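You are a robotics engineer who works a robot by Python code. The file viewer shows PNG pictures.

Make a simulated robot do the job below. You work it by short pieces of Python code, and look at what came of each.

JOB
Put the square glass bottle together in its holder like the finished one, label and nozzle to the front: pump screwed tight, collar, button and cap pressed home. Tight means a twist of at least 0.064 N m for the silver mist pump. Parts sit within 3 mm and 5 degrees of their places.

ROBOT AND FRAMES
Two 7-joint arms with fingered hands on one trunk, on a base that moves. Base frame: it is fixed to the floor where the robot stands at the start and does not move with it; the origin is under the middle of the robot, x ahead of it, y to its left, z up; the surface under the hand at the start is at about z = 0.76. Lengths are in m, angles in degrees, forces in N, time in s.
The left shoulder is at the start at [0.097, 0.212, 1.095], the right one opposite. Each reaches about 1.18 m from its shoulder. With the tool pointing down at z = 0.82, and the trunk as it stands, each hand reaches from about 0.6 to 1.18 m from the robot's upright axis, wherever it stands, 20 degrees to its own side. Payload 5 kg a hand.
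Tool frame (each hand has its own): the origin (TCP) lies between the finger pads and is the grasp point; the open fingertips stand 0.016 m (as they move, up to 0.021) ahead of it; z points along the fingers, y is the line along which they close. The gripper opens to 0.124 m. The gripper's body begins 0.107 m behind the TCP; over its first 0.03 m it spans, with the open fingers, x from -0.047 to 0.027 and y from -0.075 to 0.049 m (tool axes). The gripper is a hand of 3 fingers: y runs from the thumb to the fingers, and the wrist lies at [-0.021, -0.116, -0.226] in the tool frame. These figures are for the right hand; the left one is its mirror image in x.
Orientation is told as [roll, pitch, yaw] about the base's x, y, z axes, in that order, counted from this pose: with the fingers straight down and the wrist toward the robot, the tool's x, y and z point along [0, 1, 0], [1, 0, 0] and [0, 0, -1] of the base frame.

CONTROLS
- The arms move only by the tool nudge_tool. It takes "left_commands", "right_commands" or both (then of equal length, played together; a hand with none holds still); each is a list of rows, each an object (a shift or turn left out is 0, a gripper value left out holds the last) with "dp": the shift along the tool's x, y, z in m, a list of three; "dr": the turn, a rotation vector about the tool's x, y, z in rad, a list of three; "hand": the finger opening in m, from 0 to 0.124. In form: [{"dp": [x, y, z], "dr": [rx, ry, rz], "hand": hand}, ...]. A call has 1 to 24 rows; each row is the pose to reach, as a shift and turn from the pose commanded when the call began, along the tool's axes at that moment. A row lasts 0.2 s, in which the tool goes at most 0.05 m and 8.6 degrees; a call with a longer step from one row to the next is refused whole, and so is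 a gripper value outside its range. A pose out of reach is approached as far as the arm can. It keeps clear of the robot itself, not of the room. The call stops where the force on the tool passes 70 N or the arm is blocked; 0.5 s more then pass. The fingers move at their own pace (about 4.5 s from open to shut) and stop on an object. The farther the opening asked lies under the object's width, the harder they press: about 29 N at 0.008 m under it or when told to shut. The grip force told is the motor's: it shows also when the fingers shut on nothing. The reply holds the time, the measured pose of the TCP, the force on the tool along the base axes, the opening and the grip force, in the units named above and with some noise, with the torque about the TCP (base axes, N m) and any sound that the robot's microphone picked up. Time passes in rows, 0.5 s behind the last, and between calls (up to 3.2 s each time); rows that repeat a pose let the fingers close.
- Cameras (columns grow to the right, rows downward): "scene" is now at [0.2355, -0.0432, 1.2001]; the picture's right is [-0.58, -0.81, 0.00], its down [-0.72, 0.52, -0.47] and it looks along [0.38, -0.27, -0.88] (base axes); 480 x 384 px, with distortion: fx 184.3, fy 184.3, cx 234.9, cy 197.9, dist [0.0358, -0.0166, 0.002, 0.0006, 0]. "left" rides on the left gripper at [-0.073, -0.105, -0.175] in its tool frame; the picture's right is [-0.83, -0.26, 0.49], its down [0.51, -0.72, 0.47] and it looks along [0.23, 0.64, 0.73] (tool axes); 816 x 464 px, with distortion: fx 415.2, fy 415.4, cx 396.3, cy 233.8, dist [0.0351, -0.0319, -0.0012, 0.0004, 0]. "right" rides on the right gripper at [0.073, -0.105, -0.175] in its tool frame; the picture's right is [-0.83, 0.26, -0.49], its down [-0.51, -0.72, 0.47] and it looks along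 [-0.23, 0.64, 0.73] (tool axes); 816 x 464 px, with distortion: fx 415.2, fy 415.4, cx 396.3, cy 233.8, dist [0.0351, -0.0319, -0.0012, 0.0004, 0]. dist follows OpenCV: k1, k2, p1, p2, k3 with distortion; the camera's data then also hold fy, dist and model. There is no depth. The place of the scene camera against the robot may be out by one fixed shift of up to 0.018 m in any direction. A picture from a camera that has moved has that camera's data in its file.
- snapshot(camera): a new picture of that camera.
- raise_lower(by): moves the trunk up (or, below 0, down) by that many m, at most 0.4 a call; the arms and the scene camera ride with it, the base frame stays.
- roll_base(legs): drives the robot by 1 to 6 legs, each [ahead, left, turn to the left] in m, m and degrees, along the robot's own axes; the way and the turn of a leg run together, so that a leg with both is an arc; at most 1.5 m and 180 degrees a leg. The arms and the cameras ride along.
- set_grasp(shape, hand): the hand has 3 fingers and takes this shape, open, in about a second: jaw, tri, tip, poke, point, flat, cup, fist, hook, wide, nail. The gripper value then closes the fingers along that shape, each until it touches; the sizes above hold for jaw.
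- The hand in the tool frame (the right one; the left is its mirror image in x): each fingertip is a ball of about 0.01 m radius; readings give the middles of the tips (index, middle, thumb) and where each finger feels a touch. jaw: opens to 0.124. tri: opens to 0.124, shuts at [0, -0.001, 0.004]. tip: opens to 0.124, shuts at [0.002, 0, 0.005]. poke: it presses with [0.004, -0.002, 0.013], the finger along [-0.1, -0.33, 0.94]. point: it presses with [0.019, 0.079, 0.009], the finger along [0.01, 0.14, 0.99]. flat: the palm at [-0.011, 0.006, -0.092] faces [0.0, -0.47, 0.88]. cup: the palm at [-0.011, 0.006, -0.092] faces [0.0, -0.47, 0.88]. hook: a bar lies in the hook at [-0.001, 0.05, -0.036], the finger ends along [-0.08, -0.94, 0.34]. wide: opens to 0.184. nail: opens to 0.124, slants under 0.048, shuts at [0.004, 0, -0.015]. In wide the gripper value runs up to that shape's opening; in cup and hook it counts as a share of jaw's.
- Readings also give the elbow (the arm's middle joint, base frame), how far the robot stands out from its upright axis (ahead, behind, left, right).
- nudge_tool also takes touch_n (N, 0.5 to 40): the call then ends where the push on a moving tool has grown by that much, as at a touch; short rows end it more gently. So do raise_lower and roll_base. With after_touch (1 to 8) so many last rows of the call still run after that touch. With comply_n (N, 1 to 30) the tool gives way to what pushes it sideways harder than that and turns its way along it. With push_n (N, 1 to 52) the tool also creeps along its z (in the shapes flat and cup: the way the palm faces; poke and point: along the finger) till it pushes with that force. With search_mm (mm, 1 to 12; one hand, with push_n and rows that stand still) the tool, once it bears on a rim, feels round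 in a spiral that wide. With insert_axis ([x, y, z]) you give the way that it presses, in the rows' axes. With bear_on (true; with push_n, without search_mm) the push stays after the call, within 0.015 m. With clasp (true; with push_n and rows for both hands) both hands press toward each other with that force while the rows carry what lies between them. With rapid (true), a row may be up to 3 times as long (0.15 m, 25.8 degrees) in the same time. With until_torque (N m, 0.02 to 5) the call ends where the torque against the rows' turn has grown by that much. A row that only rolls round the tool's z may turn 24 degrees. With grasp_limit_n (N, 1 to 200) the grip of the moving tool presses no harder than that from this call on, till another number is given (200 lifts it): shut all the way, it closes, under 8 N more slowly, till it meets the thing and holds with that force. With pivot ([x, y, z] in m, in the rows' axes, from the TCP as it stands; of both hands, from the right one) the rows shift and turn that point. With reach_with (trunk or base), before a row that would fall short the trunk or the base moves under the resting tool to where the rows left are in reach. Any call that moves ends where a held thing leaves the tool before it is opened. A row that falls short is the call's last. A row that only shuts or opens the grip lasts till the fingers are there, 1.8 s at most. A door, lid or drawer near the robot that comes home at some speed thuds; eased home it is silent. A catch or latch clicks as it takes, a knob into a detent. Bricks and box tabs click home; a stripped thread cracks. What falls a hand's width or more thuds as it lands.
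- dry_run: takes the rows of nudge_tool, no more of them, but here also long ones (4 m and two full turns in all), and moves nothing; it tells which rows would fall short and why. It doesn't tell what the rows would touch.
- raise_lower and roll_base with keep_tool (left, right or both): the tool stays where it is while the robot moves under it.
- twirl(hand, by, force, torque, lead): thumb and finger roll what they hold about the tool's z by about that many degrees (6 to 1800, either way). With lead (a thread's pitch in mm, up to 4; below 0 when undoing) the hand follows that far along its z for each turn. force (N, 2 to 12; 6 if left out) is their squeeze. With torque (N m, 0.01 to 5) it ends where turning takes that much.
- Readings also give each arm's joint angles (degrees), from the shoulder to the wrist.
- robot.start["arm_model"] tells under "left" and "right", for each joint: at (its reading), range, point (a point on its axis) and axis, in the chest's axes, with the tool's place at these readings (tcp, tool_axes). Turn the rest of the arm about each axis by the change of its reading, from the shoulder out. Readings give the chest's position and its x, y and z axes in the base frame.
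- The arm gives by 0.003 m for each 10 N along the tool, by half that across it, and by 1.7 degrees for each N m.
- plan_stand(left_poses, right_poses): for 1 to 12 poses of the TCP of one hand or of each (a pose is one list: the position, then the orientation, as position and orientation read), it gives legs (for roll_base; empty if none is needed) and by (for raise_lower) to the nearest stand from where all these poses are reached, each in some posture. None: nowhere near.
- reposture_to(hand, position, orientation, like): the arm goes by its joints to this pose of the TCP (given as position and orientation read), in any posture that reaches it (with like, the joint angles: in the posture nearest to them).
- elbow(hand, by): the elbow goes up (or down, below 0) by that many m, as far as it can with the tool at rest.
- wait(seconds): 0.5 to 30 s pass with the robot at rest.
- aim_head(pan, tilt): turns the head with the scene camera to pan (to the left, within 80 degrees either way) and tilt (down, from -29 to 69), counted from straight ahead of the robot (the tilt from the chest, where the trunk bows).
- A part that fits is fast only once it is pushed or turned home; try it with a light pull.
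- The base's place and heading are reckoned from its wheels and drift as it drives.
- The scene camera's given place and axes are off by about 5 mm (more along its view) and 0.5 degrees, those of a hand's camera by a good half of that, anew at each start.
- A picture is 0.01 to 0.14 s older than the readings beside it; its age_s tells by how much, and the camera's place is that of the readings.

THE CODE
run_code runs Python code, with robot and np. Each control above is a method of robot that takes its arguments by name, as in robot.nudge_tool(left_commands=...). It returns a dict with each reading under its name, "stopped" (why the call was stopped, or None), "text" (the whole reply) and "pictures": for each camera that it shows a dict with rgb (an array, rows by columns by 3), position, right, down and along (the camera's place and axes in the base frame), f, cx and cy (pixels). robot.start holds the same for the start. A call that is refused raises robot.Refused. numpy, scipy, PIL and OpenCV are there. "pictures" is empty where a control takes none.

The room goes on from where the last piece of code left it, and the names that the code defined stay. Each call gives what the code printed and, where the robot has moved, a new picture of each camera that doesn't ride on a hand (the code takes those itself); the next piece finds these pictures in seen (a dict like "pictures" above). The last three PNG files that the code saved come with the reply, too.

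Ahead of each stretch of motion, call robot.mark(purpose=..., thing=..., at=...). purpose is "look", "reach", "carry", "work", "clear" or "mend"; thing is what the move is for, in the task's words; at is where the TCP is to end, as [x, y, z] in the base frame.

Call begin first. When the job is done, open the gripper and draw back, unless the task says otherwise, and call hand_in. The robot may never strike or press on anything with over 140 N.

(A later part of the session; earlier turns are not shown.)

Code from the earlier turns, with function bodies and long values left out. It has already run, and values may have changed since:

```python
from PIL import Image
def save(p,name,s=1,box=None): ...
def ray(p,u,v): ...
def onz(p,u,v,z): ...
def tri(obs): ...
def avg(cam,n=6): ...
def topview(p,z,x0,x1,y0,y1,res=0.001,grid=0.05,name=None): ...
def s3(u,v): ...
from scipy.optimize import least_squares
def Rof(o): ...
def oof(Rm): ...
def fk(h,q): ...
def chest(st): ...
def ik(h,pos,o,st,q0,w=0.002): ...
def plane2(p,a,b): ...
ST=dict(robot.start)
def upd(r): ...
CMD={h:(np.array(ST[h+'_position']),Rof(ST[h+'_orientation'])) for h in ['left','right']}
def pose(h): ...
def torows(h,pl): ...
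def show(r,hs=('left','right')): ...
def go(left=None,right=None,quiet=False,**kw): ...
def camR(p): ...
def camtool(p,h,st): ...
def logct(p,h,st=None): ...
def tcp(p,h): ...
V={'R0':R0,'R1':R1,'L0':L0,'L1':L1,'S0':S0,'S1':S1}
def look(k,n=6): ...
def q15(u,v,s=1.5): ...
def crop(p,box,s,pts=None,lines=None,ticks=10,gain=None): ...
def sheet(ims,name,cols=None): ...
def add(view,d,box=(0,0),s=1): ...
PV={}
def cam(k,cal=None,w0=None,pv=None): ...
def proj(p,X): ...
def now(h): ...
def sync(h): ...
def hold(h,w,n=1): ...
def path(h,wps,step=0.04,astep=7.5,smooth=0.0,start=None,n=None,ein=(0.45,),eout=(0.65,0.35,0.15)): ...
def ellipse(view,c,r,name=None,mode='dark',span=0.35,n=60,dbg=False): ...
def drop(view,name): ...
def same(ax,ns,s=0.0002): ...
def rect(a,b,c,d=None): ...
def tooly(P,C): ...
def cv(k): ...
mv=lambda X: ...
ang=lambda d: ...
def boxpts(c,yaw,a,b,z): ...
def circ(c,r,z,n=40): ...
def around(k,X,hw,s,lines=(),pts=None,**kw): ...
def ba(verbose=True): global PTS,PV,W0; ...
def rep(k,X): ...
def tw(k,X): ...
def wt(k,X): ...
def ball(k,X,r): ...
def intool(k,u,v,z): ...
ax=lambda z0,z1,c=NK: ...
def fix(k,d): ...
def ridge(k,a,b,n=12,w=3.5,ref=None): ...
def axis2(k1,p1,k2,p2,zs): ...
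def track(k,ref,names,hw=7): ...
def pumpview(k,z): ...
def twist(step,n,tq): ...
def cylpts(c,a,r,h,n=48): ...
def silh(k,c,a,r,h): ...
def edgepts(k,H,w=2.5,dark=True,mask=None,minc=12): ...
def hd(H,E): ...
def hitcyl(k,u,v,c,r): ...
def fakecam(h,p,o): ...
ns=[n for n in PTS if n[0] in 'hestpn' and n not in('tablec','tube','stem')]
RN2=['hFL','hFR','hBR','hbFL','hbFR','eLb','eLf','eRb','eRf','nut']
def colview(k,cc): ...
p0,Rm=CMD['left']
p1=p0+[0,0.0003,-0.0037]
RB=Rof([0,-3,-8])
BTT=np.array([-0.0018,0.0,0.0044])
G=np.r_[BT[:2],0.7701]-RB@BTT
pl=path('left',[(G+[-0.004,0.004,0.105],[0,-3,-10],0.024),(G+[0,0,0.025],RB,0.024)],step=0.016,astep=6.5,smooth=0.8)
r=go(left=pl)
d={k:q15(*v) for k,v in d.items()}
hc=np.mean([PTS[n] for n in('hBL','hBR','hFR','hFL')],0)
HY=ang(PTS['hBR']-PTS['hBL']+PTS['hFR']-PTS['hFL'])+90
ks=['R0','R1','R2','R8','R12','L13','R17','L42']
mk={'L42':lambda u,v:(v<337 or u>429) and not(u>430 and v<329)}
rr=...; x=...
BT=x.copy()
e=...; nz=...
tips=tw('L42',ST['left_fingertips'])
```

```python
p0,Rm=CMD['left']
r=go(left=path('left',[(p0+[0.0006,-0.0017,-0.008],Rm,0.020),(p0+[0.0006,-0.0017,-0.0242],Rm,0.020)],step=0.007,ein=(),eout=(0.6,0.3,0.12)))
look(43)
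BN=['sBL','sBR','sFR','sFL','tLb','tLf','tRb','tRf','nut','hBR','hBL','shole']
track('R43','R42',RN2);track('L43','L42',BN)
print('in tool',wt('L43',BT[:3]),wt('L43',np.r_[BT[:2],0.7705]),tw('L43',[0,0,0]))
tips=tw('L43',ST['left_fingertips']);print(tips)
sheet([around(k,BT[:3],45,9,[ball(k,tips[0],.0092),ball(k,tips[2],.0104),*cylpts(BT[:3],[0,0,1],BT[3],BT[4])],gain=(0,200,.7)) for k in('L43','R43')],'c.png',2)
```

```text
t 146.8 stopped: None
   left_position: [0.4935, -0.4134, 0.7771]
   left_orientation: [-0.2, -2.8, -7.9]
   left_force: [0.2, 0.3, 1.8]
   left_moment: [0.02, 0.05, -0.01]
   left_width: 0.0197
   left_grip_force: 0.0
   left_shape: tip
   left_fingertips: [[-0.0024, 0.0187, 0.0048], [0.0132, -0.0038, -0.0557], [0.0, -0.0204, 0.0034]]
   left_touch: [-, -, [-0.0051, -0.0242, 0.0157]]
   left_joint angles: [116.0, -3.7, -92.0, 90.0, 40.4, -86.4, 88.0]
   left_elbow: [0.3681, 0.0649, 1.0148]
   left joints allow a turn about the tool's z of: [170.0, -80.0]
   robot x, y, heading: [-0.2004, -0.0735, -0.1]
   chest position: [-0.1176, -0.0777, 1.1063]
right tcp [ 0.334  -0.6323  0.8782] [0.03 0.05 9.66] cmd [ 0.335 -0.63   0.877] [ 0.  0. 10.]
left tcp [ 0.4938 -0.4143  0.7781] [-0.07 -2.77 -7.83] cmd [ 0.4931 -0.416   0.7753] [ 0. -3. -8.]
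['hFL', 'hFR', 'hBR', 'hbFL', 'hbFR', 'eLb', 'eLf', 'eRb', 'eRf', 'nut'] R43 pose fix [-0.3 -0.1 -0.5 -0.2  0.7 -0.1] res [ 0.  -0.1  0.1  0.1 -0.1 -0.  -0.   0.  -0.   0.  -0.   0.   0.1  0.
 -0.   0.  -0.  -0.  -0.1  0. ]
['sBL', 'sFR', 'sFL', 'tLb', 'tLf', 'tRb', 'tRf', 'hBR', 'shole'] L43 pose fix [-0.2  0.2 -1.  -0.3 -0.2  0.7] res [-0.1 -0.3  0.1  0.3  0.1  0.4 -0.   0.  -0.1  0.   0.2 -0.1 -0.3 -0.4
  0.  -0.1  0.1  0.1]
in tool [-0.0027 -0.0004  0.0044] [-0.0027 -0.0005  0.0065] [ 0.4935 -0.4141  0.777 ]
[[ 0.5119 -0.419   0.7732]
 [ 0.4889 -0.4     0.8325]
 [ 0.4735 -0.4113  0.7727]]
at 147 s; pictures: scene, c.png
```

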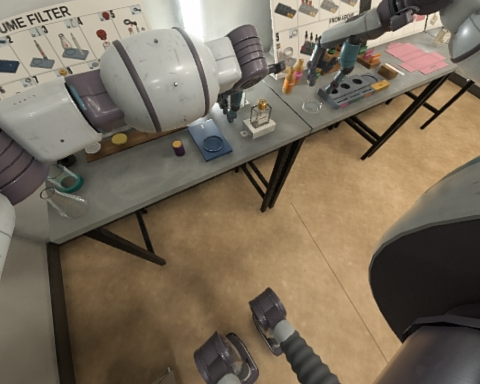

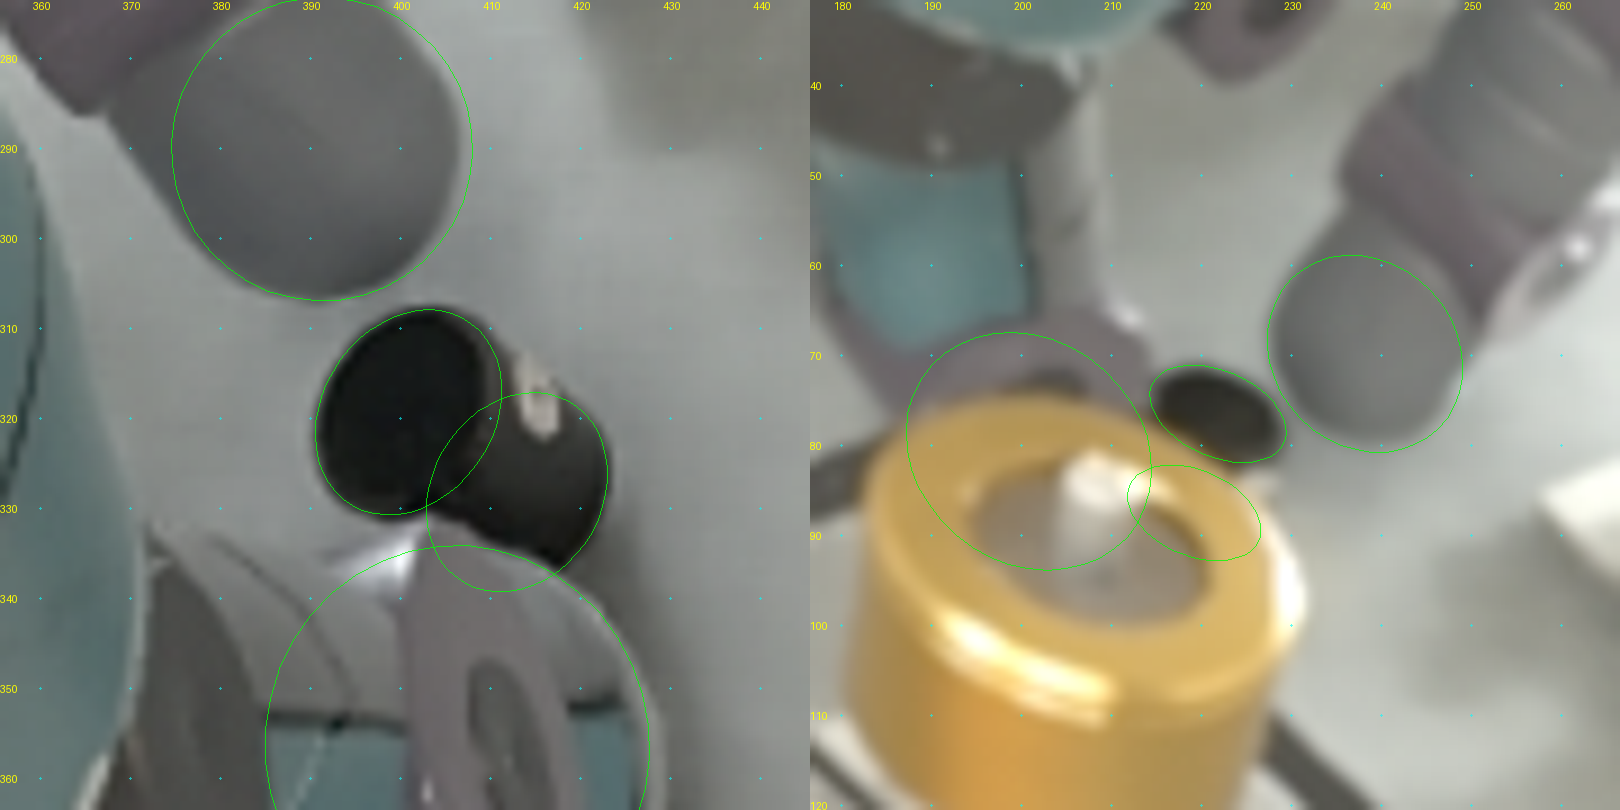

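```python
p0,Rm=CMD['left']
robot.mark(purpose='mend',thing='button',at=[0.493,-0.413,0.76])
r=go(left=path('left',[(np.array([0.4931,-0.4135,0.808]),[0,0,-10],0.04)],step=0.016,ein=(0.5,),eout=(0.5,)),quiet=True)
r=upd(robot.set_grasp(shape='nail',hand='left'));print(r['left_fingertips'],r['left_force'])
robot.mark(purpose='reach',thing='button',at=[0.493,-0.413,0.76])
p0,Rm=CMD['left']
r=go(left=path('left',[(p0+[0,0,-0.012],Rm,0.023)],n=14)+[(p0+[0,0,-0.012],Rm,0.023)])
look(44)
track('R44','R42',RN2);track('L44','L42',BN)
print('in tool',wt('L44',BT[:3]),tw('L44',[0,0,0]))
tips=tw('L44',ST['left_fingertips']);print(tips)
sheet([around(k,tips[[0,2]].mean(0),62,7,[ball(k,tips[0],.0092),ball(k,tips[2],.0104),*cylpts(BT[:3],[0,0,1],BT[3],BT[4])],gain=(0,200,.7)) for k in('L44','R44')],'c.png',2)
crop(V['S44'],(200,70,280,135),14,ticks=0).save('s.png')
```

```text
[[-0.0003, 0.0703, 0.0033], [0.0132, -0.0038, -0.0557], [-0.0007, -0.071, 0.0027]] [0.4, -0.9, -1.4]
t 154.2 stopped: None
   left_position: [0.4935, -0.4119, 0.7975]
   left_orientation: [0.1, 0.2, -10.0]
   left_force: [-0.2, -0.8, 0.8]
   left_moment: [0.03, 0.01, -0.01]
   left_width: 0.0229
   left_grip_force: 0.1
   left_shape: nail
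   left_fingertips: [[-0.0042, 0.0218, -0.0142], [0.0131, -0.0046, -0.0565], [-0.0028, -0.0231, -0.016]]
   left_joint angles: [116.8, -3.3, -89.8, 89.4, 44.7, -86.2, 83.6]
   left_elbow: [0.3691, 0.0702, 1.0251]
   left joints allow a turn about the tool's z of: [160.0, -80.0]
   robot x, y, heading: [-0.2004, -0.0735, -0.1]
   chest position: [-0.1179, -0.0773, 1.1079]
right tcp [ 0.3341 -0.6324  0.878 ] [0.03 0.06 9.66] cmd [ 0.335 -0.63   0.877] [ 0.  0. 10.]
left tcp [ 0.4927 -0.4115  0.7968] [ 0.19  0.34 -9.98] cmd [ 0.4931 -0.4135  0.796 ] [  0.   0. -10.]
['hFL', 'hFR', 'hBR', 'hbFL', 'hbFR', 'eLb', 'eLf', 'eRb', 'eRf', 'nut'] R44 pose fix [-0.3 -0.1 -0.4 -0.2  0.7 -0. ] res [ 0.  -0.   0.  -0.   0.  -0.  -0.   0.  -0.  -0.   0.   0.  -0.   0.
 -0.1  0.  -0.   0.  -0.   0. ]
['sBR', 'sFR', 'sFL', 'tLb', 'tLf', 'tRb', 'tRf', 'nut', 'hBR', 'hBL', 'shole'] L44 pose fix [ 0.6 -0.7 -0.2 -0.2 -0.7 -0.3] res [ 0.1  0.5  0.  -0.   0.2  0.2 -0.   0.1 -0.4 -0.3  0.1 -0.  -0.3 -0.1
  0.1 -0.1 -0.  -0.1 -0.   0.1  0.1 -0.3]
in tool [-0.0046  0.0004  0.0239] [ 0.4934 -0.4123  0.7966]
[[ 0.5142 -0.4202  0.8107]
 [ 0.4914 -0.3988  0.8532]
 [ 0.4703 -0.4111  0.8127]]
at 154 s; pictures: scene, c.png, s.png
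```

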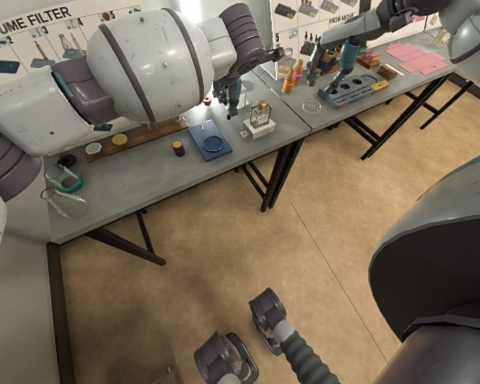

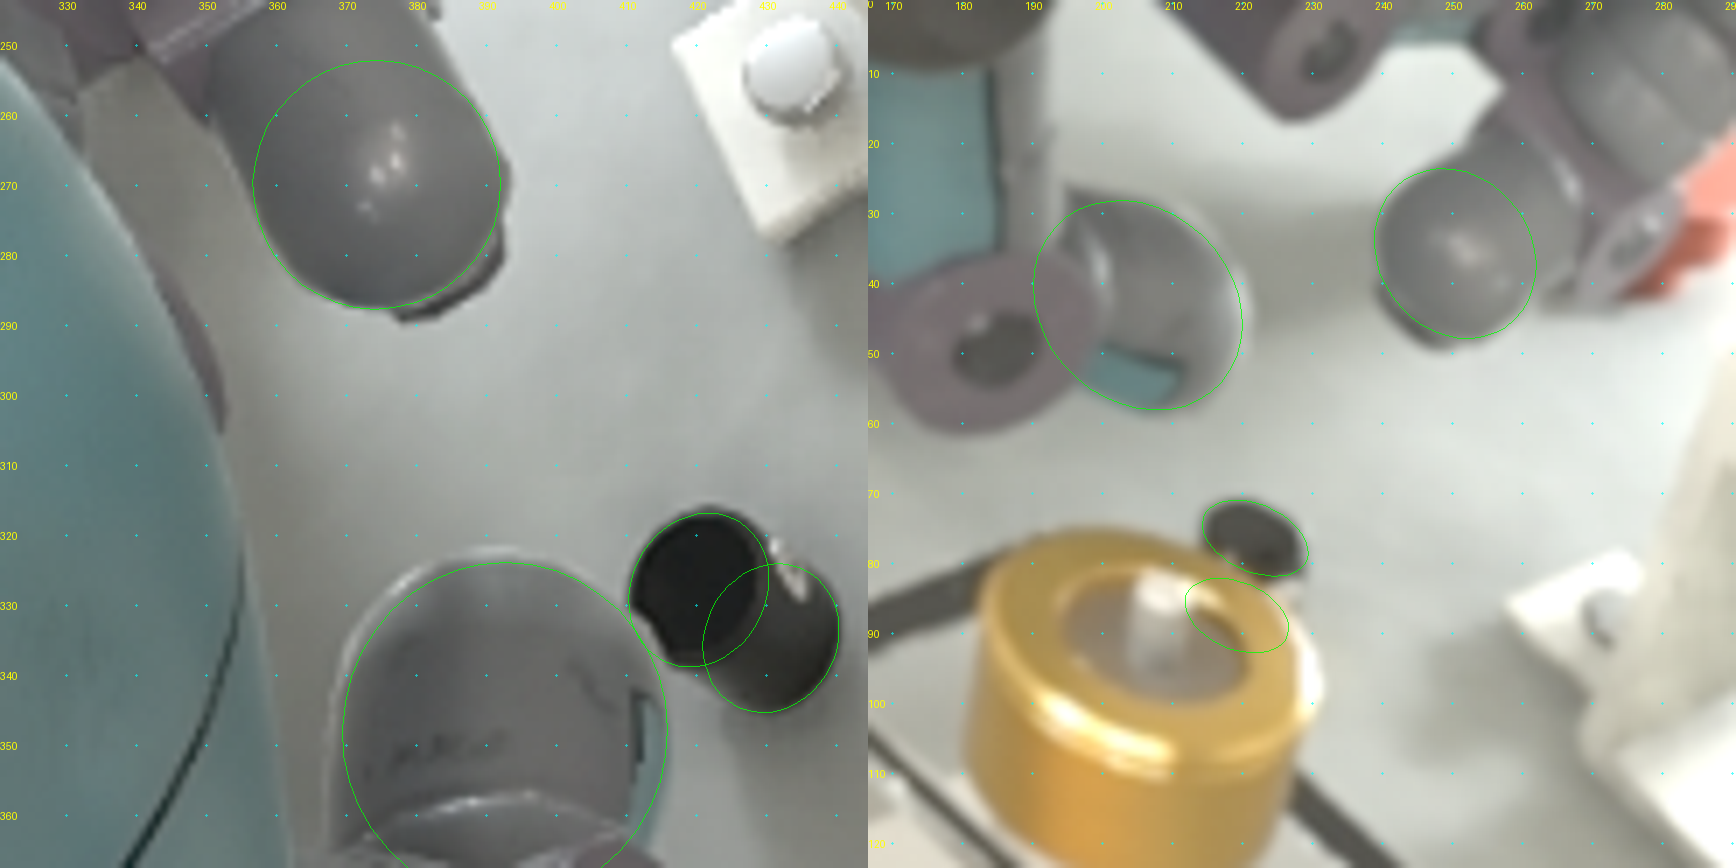

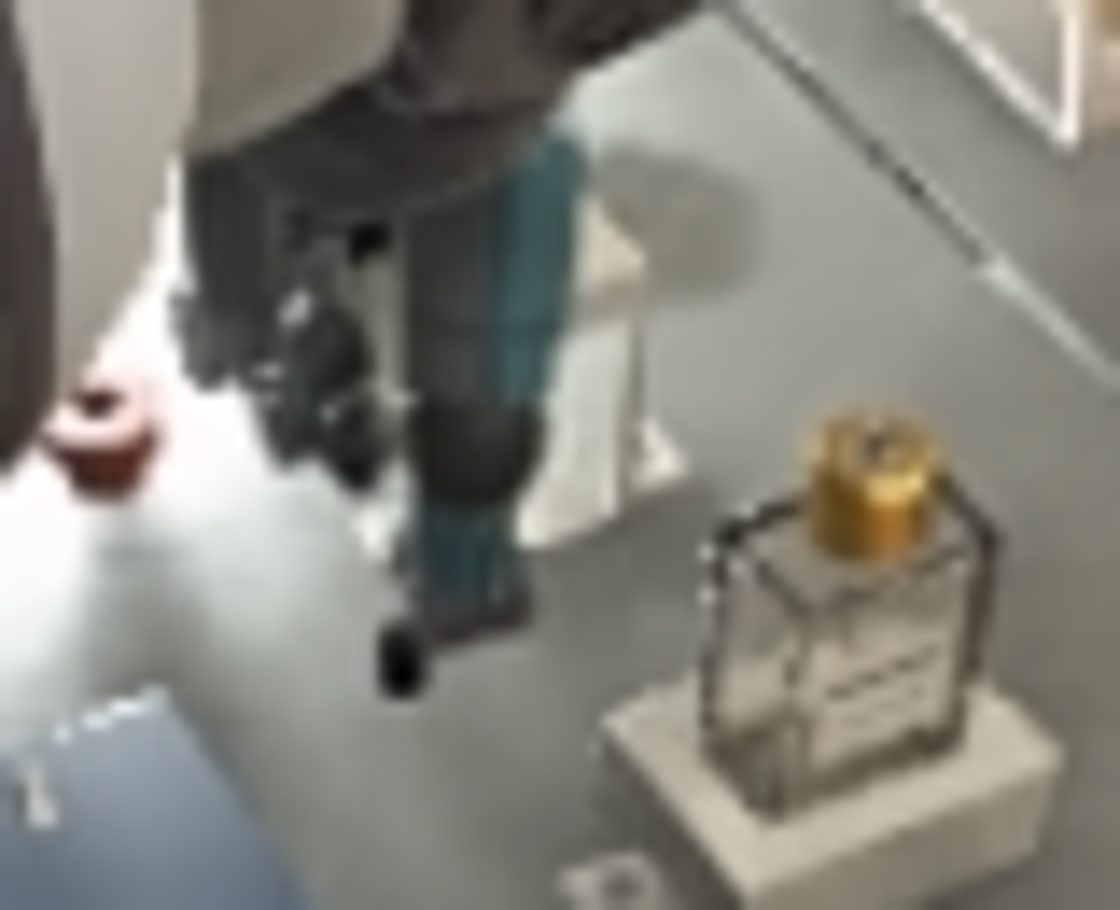

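```python
tp=np.array(ST['left_fingertips'])
for l,r_ in [((377.3,289.5),(239,41)),((392.5,281),(251,49)),((384,288.5),(246,48))]:
    X,e=tri([(cv('L44'),*l),(cv('R44'),*r_)]);print('index nail',wt('L44',X)-tp[0],e)
X,e=tri([(cv('L42'),413.3,361.5),(cv('R42'),201.2,53)]);print('disc tip shape',wt('L42',X),wt('L42',X)-V['L42']['st']['left_fingertips'][2],e)
crop(V['L44'],(320,300,460,464),7,gain=(0,200,.7)).save('a.png')
sheet([crop(V[k],(160,0,240,80),10,gain=(0,200,.7)) for k in('R42','R44')],'b.png')
sheet([crop(V['L27'],(370,70,455,140),9,gain=(0,200,.7)),crop(V['L33'],(370,70,455,140),9,gain=(0,200,.7)),crop(V['L32'],(370,70,455,140),9,gain=(0,200,.7)),crop(V['L23'],(320,0,405,70),9,gain=(0,200,.7))],'c.png',2)
```

```text
index nail [ 0.0053 -0.0054  0.0088] [array([ 0. , -0.2]), array([-0.1, -0. ])]
index nail [-0.0057 -0.0049  0.0073] [array([ 0.5, -3.5]), array([-2.2, -0. ])]
index nail [ 0.0032 -0.0004  0.0154] [array([ 0.7, -3.8]), array([-2.6, -0.2])]
disc tip shape [-0.0112 -0.0347 -0.0187] [-0.0115 -0.0125 -0.0227] [array([-0.1,  0.3]), array([0.2, 0. ])]
at 154 s; pictures: a.png, b.png, c.png
```

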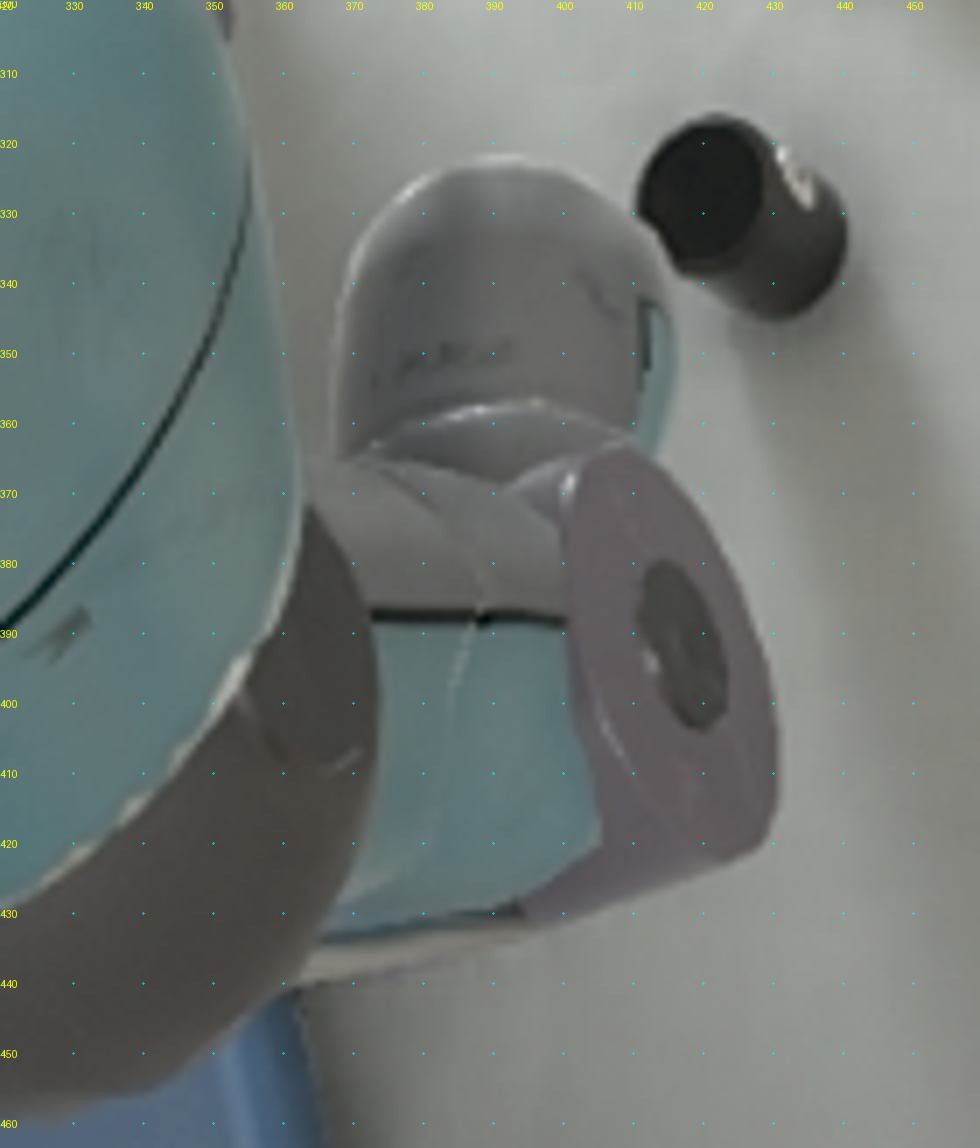

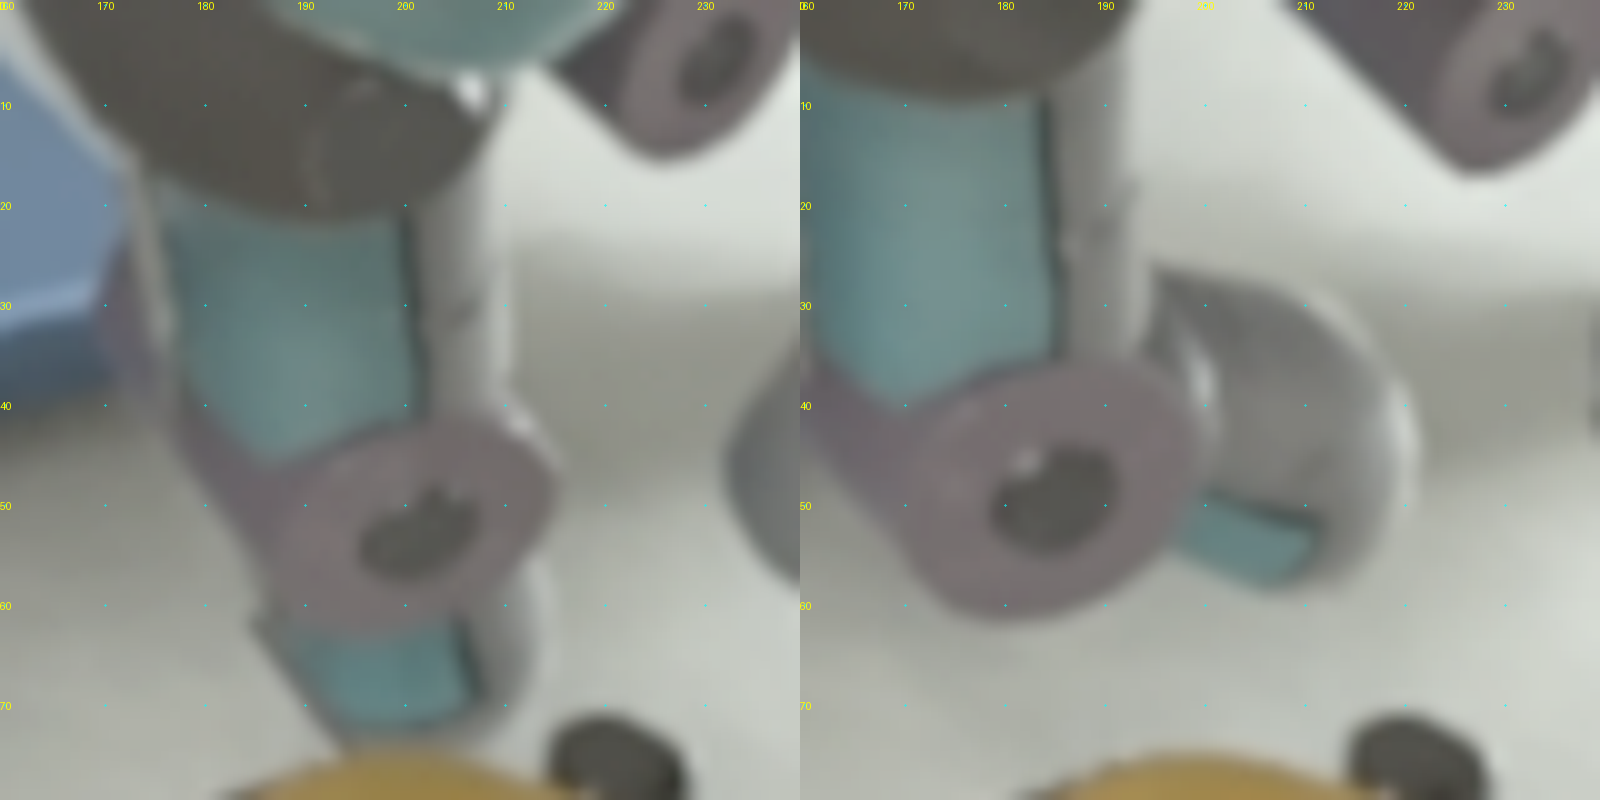

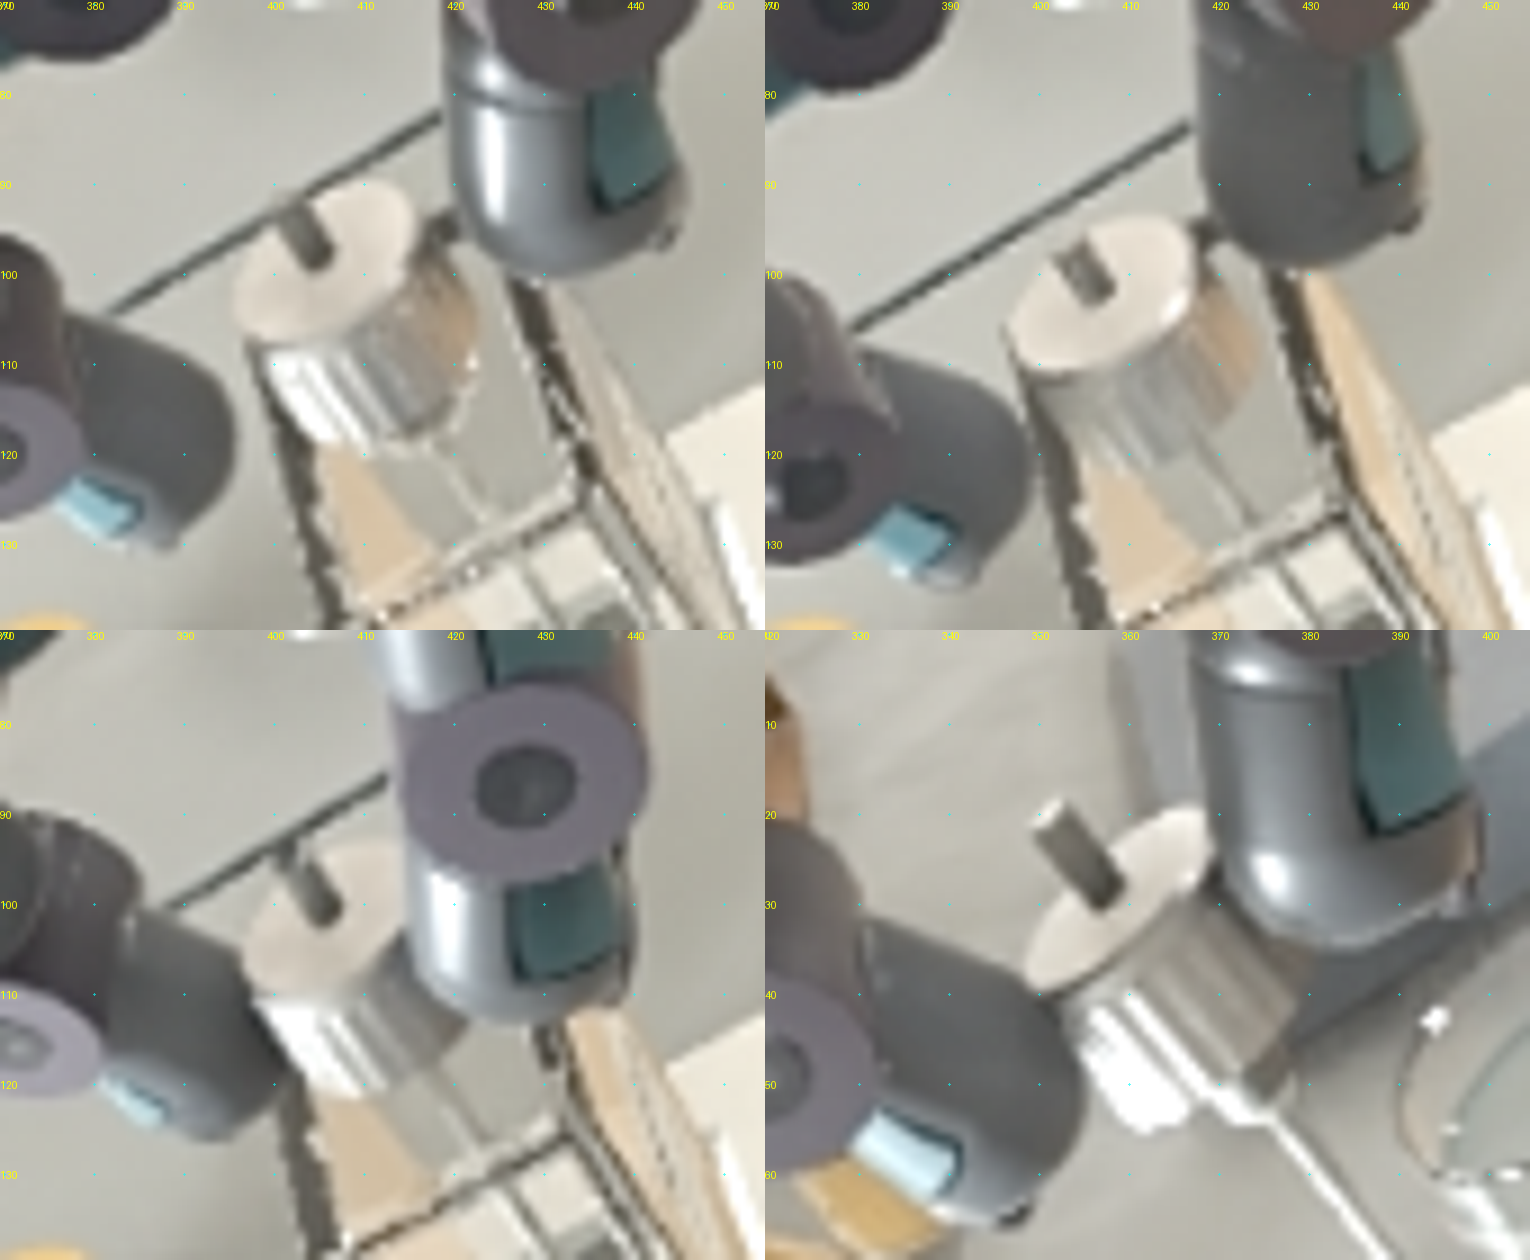

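```python
import inspect
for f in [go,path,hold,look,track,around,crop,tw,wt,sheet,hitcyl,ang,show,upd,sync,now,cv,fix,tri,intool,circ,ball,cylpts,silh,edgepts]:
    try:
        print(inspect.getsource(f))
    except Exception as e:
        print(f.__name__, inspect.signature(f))
print(CMD)
print({k:v for k,v in ST.items() if k not in('text','pictures')})
```

```text
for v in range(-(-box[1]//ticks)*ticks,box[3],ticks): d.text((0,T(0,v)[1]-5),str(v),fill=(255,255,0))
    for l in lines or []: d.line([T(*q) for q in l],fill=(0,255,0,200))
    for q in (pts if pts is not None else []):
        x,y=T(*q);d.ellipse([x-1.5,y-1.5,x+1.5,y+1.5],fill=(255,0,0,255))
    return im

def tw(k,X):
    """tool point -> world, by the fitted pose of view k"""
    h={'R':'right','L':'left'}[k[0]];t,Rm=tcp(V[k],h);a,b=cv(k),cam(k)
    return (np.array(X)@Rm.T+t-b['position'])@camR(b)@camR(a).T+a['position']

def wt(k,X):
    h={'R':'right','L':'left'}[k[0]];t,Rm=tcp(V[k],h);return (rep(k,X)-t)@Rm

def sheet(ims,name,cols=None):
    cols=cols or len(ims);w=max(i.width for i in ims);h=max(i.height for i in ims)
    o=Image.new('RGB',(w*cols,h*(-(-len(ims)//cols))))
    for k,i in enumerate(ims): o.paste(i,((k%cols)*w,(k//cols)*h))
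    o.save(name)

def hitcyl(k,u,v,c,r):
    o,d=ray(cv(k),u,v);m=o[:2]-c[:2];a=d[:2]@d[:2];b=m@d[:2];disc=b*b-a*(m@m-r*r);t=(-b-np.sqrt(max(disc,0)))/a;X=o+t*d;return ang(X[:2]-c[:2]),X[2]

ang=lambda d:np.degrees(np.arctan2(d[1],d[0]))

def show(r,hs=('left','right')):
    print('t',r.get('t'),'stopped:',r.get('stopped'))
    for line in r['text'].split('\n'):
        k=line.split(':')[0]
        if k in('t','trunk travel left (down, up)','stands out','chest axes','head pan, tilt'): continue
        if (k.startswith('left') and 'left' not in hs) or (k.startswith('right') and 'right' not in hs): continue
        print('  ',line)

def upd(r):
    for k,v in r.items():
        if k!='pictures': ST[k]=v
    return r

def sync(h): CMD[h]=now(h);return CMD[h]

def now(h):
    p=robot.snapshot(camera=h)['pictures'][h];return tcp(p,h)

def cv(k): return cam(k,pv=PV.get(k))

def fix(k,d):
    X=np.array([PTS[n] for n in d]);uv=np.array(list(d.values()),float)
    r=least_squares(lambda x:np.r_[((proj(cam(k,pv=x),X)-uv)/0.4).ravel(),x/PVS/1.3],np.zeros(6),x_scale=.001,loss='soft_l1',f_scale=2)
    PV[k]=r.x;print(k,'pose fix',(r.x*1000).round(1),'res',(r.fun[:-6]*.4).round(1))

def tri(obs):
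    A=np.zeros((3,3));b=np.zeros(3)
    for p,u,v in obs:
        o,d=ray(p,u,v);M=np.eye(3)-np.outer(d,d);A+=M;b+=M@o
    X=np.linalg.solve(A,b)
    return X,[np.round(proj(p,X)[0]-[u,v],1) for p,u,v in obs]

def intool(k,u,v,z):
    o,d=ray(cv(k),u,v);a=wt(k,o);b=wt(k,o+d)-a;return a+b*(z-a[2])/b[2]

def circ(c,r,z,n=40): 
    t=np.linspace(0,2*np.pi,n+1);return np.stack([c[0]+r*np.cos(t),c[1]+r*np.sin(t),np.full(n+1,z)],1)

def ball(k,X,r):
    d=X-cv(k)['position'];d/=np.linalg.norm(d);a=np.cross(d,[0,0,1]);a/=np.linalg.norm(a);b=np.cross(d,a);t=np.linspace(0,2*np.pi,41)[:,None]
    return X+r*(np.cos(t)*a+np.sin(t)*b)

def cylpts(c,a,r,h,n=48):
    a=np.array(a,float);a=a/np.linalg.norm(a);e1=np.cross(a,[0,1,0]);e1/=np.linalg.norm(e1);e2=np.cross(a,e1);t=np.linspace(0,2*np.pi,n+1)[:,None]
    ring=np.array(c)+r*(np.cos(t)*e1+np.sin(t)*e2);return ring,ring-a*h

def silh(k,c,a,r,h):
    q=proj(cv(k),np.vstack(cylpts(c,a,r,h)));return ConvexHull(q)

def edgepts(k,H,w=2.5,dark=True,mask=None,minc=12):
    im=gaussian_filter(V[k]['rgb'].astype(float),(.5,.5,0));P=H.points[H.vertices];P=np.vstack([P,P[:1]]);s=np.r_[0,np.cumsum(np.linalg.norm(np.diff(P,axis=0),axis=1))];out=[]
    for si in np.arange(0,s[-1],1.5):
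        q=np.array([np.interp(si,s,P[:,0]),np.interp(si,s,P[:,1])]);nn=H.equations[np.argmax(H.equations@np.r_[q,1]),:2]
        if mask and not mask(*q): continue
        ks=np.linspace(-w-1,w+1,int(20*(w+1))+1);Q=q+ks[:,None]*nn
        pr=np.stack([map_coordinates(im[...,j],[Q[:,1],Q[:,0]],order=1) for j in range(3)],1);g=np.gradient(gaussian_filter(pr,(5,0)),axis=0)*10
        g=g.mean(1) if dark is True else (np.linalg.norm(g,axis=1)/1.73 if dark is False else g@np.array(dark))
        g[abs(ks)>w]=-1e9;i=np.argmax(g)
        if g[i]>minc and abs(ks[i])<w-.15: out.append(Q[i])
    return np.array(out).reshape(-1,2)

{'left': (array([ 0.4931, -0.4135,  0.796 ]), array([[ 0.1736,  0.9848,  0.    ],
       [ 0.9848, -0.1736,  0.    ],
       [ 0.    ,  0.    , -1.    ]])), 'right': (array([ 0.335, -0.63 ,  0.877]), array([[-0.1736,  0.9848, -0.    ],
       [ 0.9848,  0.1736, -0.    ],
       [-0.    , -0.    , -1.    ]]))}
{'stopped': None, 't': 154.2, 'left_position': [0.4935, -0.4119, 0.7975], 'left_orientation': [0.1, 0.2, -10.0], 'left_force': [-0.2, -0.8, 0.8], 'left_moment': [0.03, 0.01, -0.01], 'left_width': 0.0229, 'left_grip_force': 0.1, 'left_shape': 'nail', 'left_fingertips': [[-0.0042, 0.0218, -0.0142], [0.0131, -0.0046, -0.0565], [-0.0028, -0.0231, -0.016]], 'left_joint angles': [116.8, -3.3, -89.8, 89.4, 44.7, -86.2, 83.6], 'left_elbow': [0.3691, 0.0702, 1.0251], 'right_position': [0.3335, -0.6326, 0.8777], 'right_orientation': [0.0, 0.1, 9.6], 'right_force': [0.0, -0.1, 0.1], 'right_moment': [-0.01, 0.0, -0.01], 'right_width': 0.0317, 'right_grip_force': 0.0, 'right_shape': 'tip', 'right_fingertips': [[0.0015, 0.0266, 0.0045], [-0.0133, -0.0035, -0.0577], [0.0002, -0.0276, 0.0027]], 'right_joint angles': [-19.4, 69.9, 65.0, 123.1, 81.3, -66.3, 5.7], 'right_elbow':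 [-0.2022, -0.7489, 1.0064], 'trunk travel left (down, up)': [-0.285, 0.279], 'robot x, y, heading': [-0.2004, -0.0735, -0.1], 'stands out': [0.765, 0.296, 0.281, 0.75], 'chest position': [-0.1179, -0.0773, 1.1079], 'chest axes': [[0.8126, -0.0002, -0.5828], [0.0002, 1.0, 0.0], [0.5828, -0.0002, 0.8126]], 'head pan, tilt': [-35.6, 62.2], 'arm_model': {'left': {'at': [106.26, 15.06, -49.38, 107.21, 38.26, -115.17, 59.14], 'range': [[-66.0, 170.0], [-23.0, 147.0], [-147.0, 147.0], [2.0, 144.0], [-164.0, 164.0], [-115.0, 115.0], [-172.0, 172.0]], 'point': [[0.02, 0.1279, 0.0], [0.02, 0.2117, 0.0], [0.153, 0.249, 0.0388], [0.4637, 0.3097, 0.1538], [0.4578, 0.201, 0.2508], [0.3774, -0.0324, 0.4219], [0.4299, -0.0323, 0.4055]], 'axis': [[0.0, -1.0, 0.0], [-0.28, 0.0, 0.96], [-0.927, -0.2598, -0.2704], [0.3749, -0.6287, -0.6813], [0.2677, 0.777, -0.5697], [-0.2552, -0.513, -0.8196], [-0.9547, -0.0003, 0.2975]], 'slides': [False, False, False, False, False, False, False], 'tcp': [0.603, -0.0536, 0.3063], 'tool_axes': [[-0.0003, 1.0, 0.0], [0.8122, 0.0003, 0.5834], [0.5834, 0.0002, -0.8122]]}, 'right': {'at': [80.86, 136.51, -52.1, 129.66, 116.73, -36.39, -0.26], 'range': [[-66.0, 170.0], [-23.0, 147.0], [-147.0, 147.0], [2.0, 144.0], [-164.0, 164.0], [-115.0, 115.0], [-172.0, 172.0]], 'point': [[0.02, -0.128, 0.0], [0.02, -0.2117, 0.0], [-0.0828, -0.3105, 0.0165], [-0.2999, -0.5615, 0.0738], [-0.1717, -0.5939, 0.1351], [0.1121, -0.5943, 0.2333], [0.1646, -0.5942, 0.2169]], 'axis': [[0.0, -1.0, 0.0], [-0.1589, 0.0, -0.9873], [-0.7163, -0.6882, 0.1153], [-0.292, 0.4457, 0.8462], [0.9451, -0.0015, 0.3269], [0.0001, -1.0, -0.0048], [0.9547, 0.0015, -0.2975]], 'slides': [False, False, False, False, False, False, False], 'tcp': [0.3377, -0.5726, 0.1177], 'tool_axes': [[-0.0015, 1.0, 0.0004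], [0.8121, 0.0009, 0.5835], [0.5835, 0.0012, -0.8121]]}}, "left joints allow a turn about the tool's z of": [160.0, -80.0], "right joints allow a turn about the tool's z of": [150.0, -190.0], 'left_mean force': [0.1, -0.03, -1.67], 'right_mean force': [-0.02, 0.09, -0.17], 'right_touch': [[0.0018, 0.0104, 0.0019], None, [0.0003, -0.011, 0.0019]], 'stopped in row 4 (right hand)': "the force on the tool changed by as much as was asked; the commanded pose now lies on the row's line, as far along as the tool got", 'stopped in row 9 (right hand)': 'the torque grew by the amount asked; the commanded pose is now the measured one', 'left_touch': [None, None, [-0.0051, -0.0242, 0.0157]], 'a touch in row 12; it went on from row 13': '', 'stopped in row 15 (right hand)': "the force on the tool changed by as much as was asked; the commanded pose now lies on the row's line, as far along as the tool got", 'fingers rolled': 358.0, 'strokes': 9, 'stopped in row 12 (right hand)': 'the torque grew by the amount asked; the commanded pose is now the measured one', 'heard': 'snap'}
at 154 s; pictures: none, as the robot has not moved
```

```python
look(45)
track('L45','L42',BN);track('R45','R42',RN2)
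B=np.array(BT[:3])
a=Image.fromarray(V['L45']['rgb']);b=Image.fromarray(V['R45']['rgb'])
sheet([a,b],'a.png',1)
sheet([around('L45',B+[0,0,0.015],80,5),around('R45',B+[0,0,0.015],60,6.6)],'b.png')
print(wt('L45',B))
```

```text
right tcp [ 0.3341 -0.6324  0.878 ] [0.03 0.06 9.66] cmd [ 0.335 -0.63   0.877] [ 0.  0. 10.]
left tcp [ 0.4927 -0.4115  0.7968] [ 0.19  0.34 -9.98] cmd [ 0.4931 -0.4135  0.796 ] [  0.   0. -10.]
['sBR', 'sFR', 'sFL', 'tLb', 'tLf', 'tRb', 'tRf', 'nut', 'hBR', 'hBL', 'shole'] L45 pose fix [ 0.6 -0.7 -0.2 -0.2 -0.7 -0.3] res [ 0.1  0.5  0.  -0.   0.2  0.2 -0.   0.1 -0.4 -0.3  0.1 -0.  -0.3 -0.1
  0.1 -0.1 -0.  -0.1 -0.   0.1  0.1 -0.3]
['hFL', 'hFR', 'hBR', 'hbFL', 'hbFR', 'eLb', 'eLf', 'eRb', 'eRf', 'nut'] R45 pose fix [-0.3 -0.1 -0.4 -0.2  0.7 -0. ] res [ 0.  -0.   0.  -0.   0.  -0.  -0.   0.  -0.  -0.   0.   0.  -0.   0.
 -0.1  0.  -0.   0.  -0.   0. ]
Traceback (most recent call last):
  File "code76", line 6, in <module>
    sheet([around('L45',B+[0,0,0.015],80,5),around('R45',B+[0,0,0.015],60,6.6)],'b.png')
                                            ~~~~~~^^^^^^^^^^^^^^^^^^^^^^^^^^^^
  File "code26", line 8, in around
    return crop(V[k],(u-hw,v-hw,u+hw,v+hw),s,lines=[proj(c,l) for l in lines],pts=None if pts is None else proj(c,pts),**kw)
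  File "code12", line 8, in crop
    im=Image.fromarray(a).resize((a.shape[1]*s,a.shape[0]*s),Image.BICUBIC);d=ImageDraw.Draw(im,'RGBA')
TypeError: 'float' object cannot be interpreted as an integer
at 154 s; pictures: a.png
```

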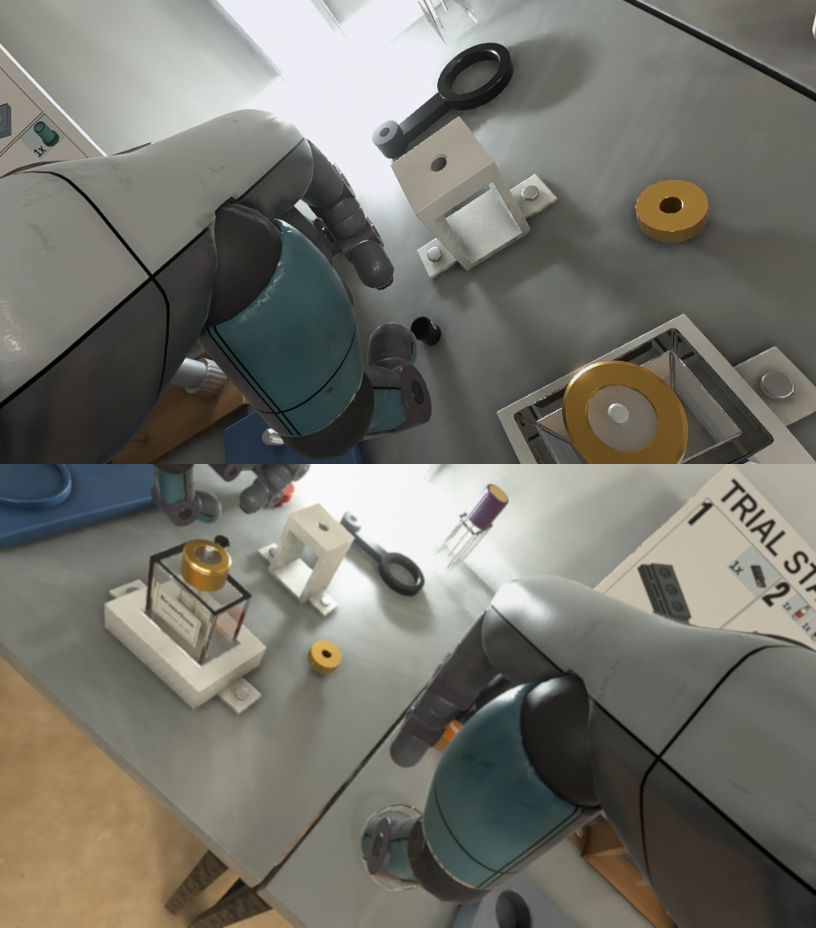

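```python
B=np.array(BT[:3])
ft=np.array(ST['left_fingertips'])
L=[ball('L45',tw('L45',ft[0]),.0092),ball('L45',tw('L45',ft[2]),.0104)]
Lr=[ball('R45',tw('L45',ft[0]),.0092),ball('R45',tw('L45',ft[2]),.0104)]
sheet([around('L45',B+[0,0,0.025],90,5,lines=L,gain=1.6),around('R45',B+[0,0,0.025],64,7,lines=Lr,gain=1.6)],'b.png')
print(wt('L45',B))
print(robot.start['text'][:3000])
```

```text
Traceback (most recent call last):
  File "code77", line 5, in <module>
    sheet([around('L45',B+[0,0,0.025],90,5,lines=L,gain=1.6),around('R45',B+[0,0,0.025],64,7,lines=Lr,gain=1.6)],'b.png')
           ~~~~~~^^^^^^^^^^^^^^^^^^^^^^^^^^^^^^^^^^^^^^^^^^^
  File "code26", line 8, in around
    return crop(V[k],(u-hw,v-hw,u+hw,v+hw),s,lines=[proj(c,l) for l in lines],pts=None if pts is None else proj(c,pts),**kw)
  File "code12", line 5, in crop
    a=a.astype(float);lo,hi=(np.percentile(a,1),np.percentile(a,99.5)) if gain is True else gain[:2]
                                                                                            ~~~~^^^^
TypeError: 'float' object is not subscriptable
at 154 s; pictures: none, as the robot has not moved
```

```python
sheet([around('L45',B+[0,0,0.025],90,5,lines=L,gain=(0,160,0.7)),around('R45',B+[0,0,0.025],64,7,lines=Lr,gain=(0,200,0.7))],'b.png')
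print(wt('L45',B))
print(robot.start['text'][:3000])
```

```text
[-0.0046  0.0004  0.024 ]
t: 0.0
left_position: [0.7496, -0.054, 1.0035]
left_orientation: [0.0, -0.1, 0.0]
left_force: [-0.5, 0.0, 0.2]
left_moment: [0.03, 0.02, 0.02]
left_width: 0.1238
left_grip_force: 0.1
left_shape: jaw
left_fingertips: [[-0.0087, 0.0709, 0.0038], [0.0157, 0.0722, 0.005], [-0.0003, -0.0718, 0.0019]]
left_joint angles: [106.3, 15.1, -49.4, 107.2, 38.3, -115.2, 59.1]
left_elbow: [0.5497, 0.3083, 0.9622]
right_position: [0.4245, -0.5715, 1.0063]
right_orientation: [0.2, -0.1, 0.1]
right_force: [1.0, 0.0, -0.1]
right_moment: [-0.01, 0.03, -0.03]
right_width: 0.1237
right_grip_force: 0.1
right_shape: jaw
right_fingertips: [[0.0088, 0.0707, 0.0043], [-0.0156, 0.0719, 0.0053], [-0.0006, -0.0716, 0.0025]]
right_joint angles: [80.9, 136.5, -52.1, 129.7, 116.7, -36.4, -0.3]
right_elbow: [-0.1197, -0.5627, 1.3439]
trunk travel left (down, up): [-0.284, 0.279]
robot x, y, heading: [-0.0019, 0.0017, -0.0]
stands out: [0.845, 0.296, 0.394, 0.667]
chest position: [0.0813, -0.0002, 1.1076]
chest axes: [[0.812, 0.0, -0.5836], [0.0, 1.0, 0.0], [0.5836, 0.0, 0.812]]
head pan, tilt: [-35.6, 62.2]
at 154 s; pictures: b.png
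```

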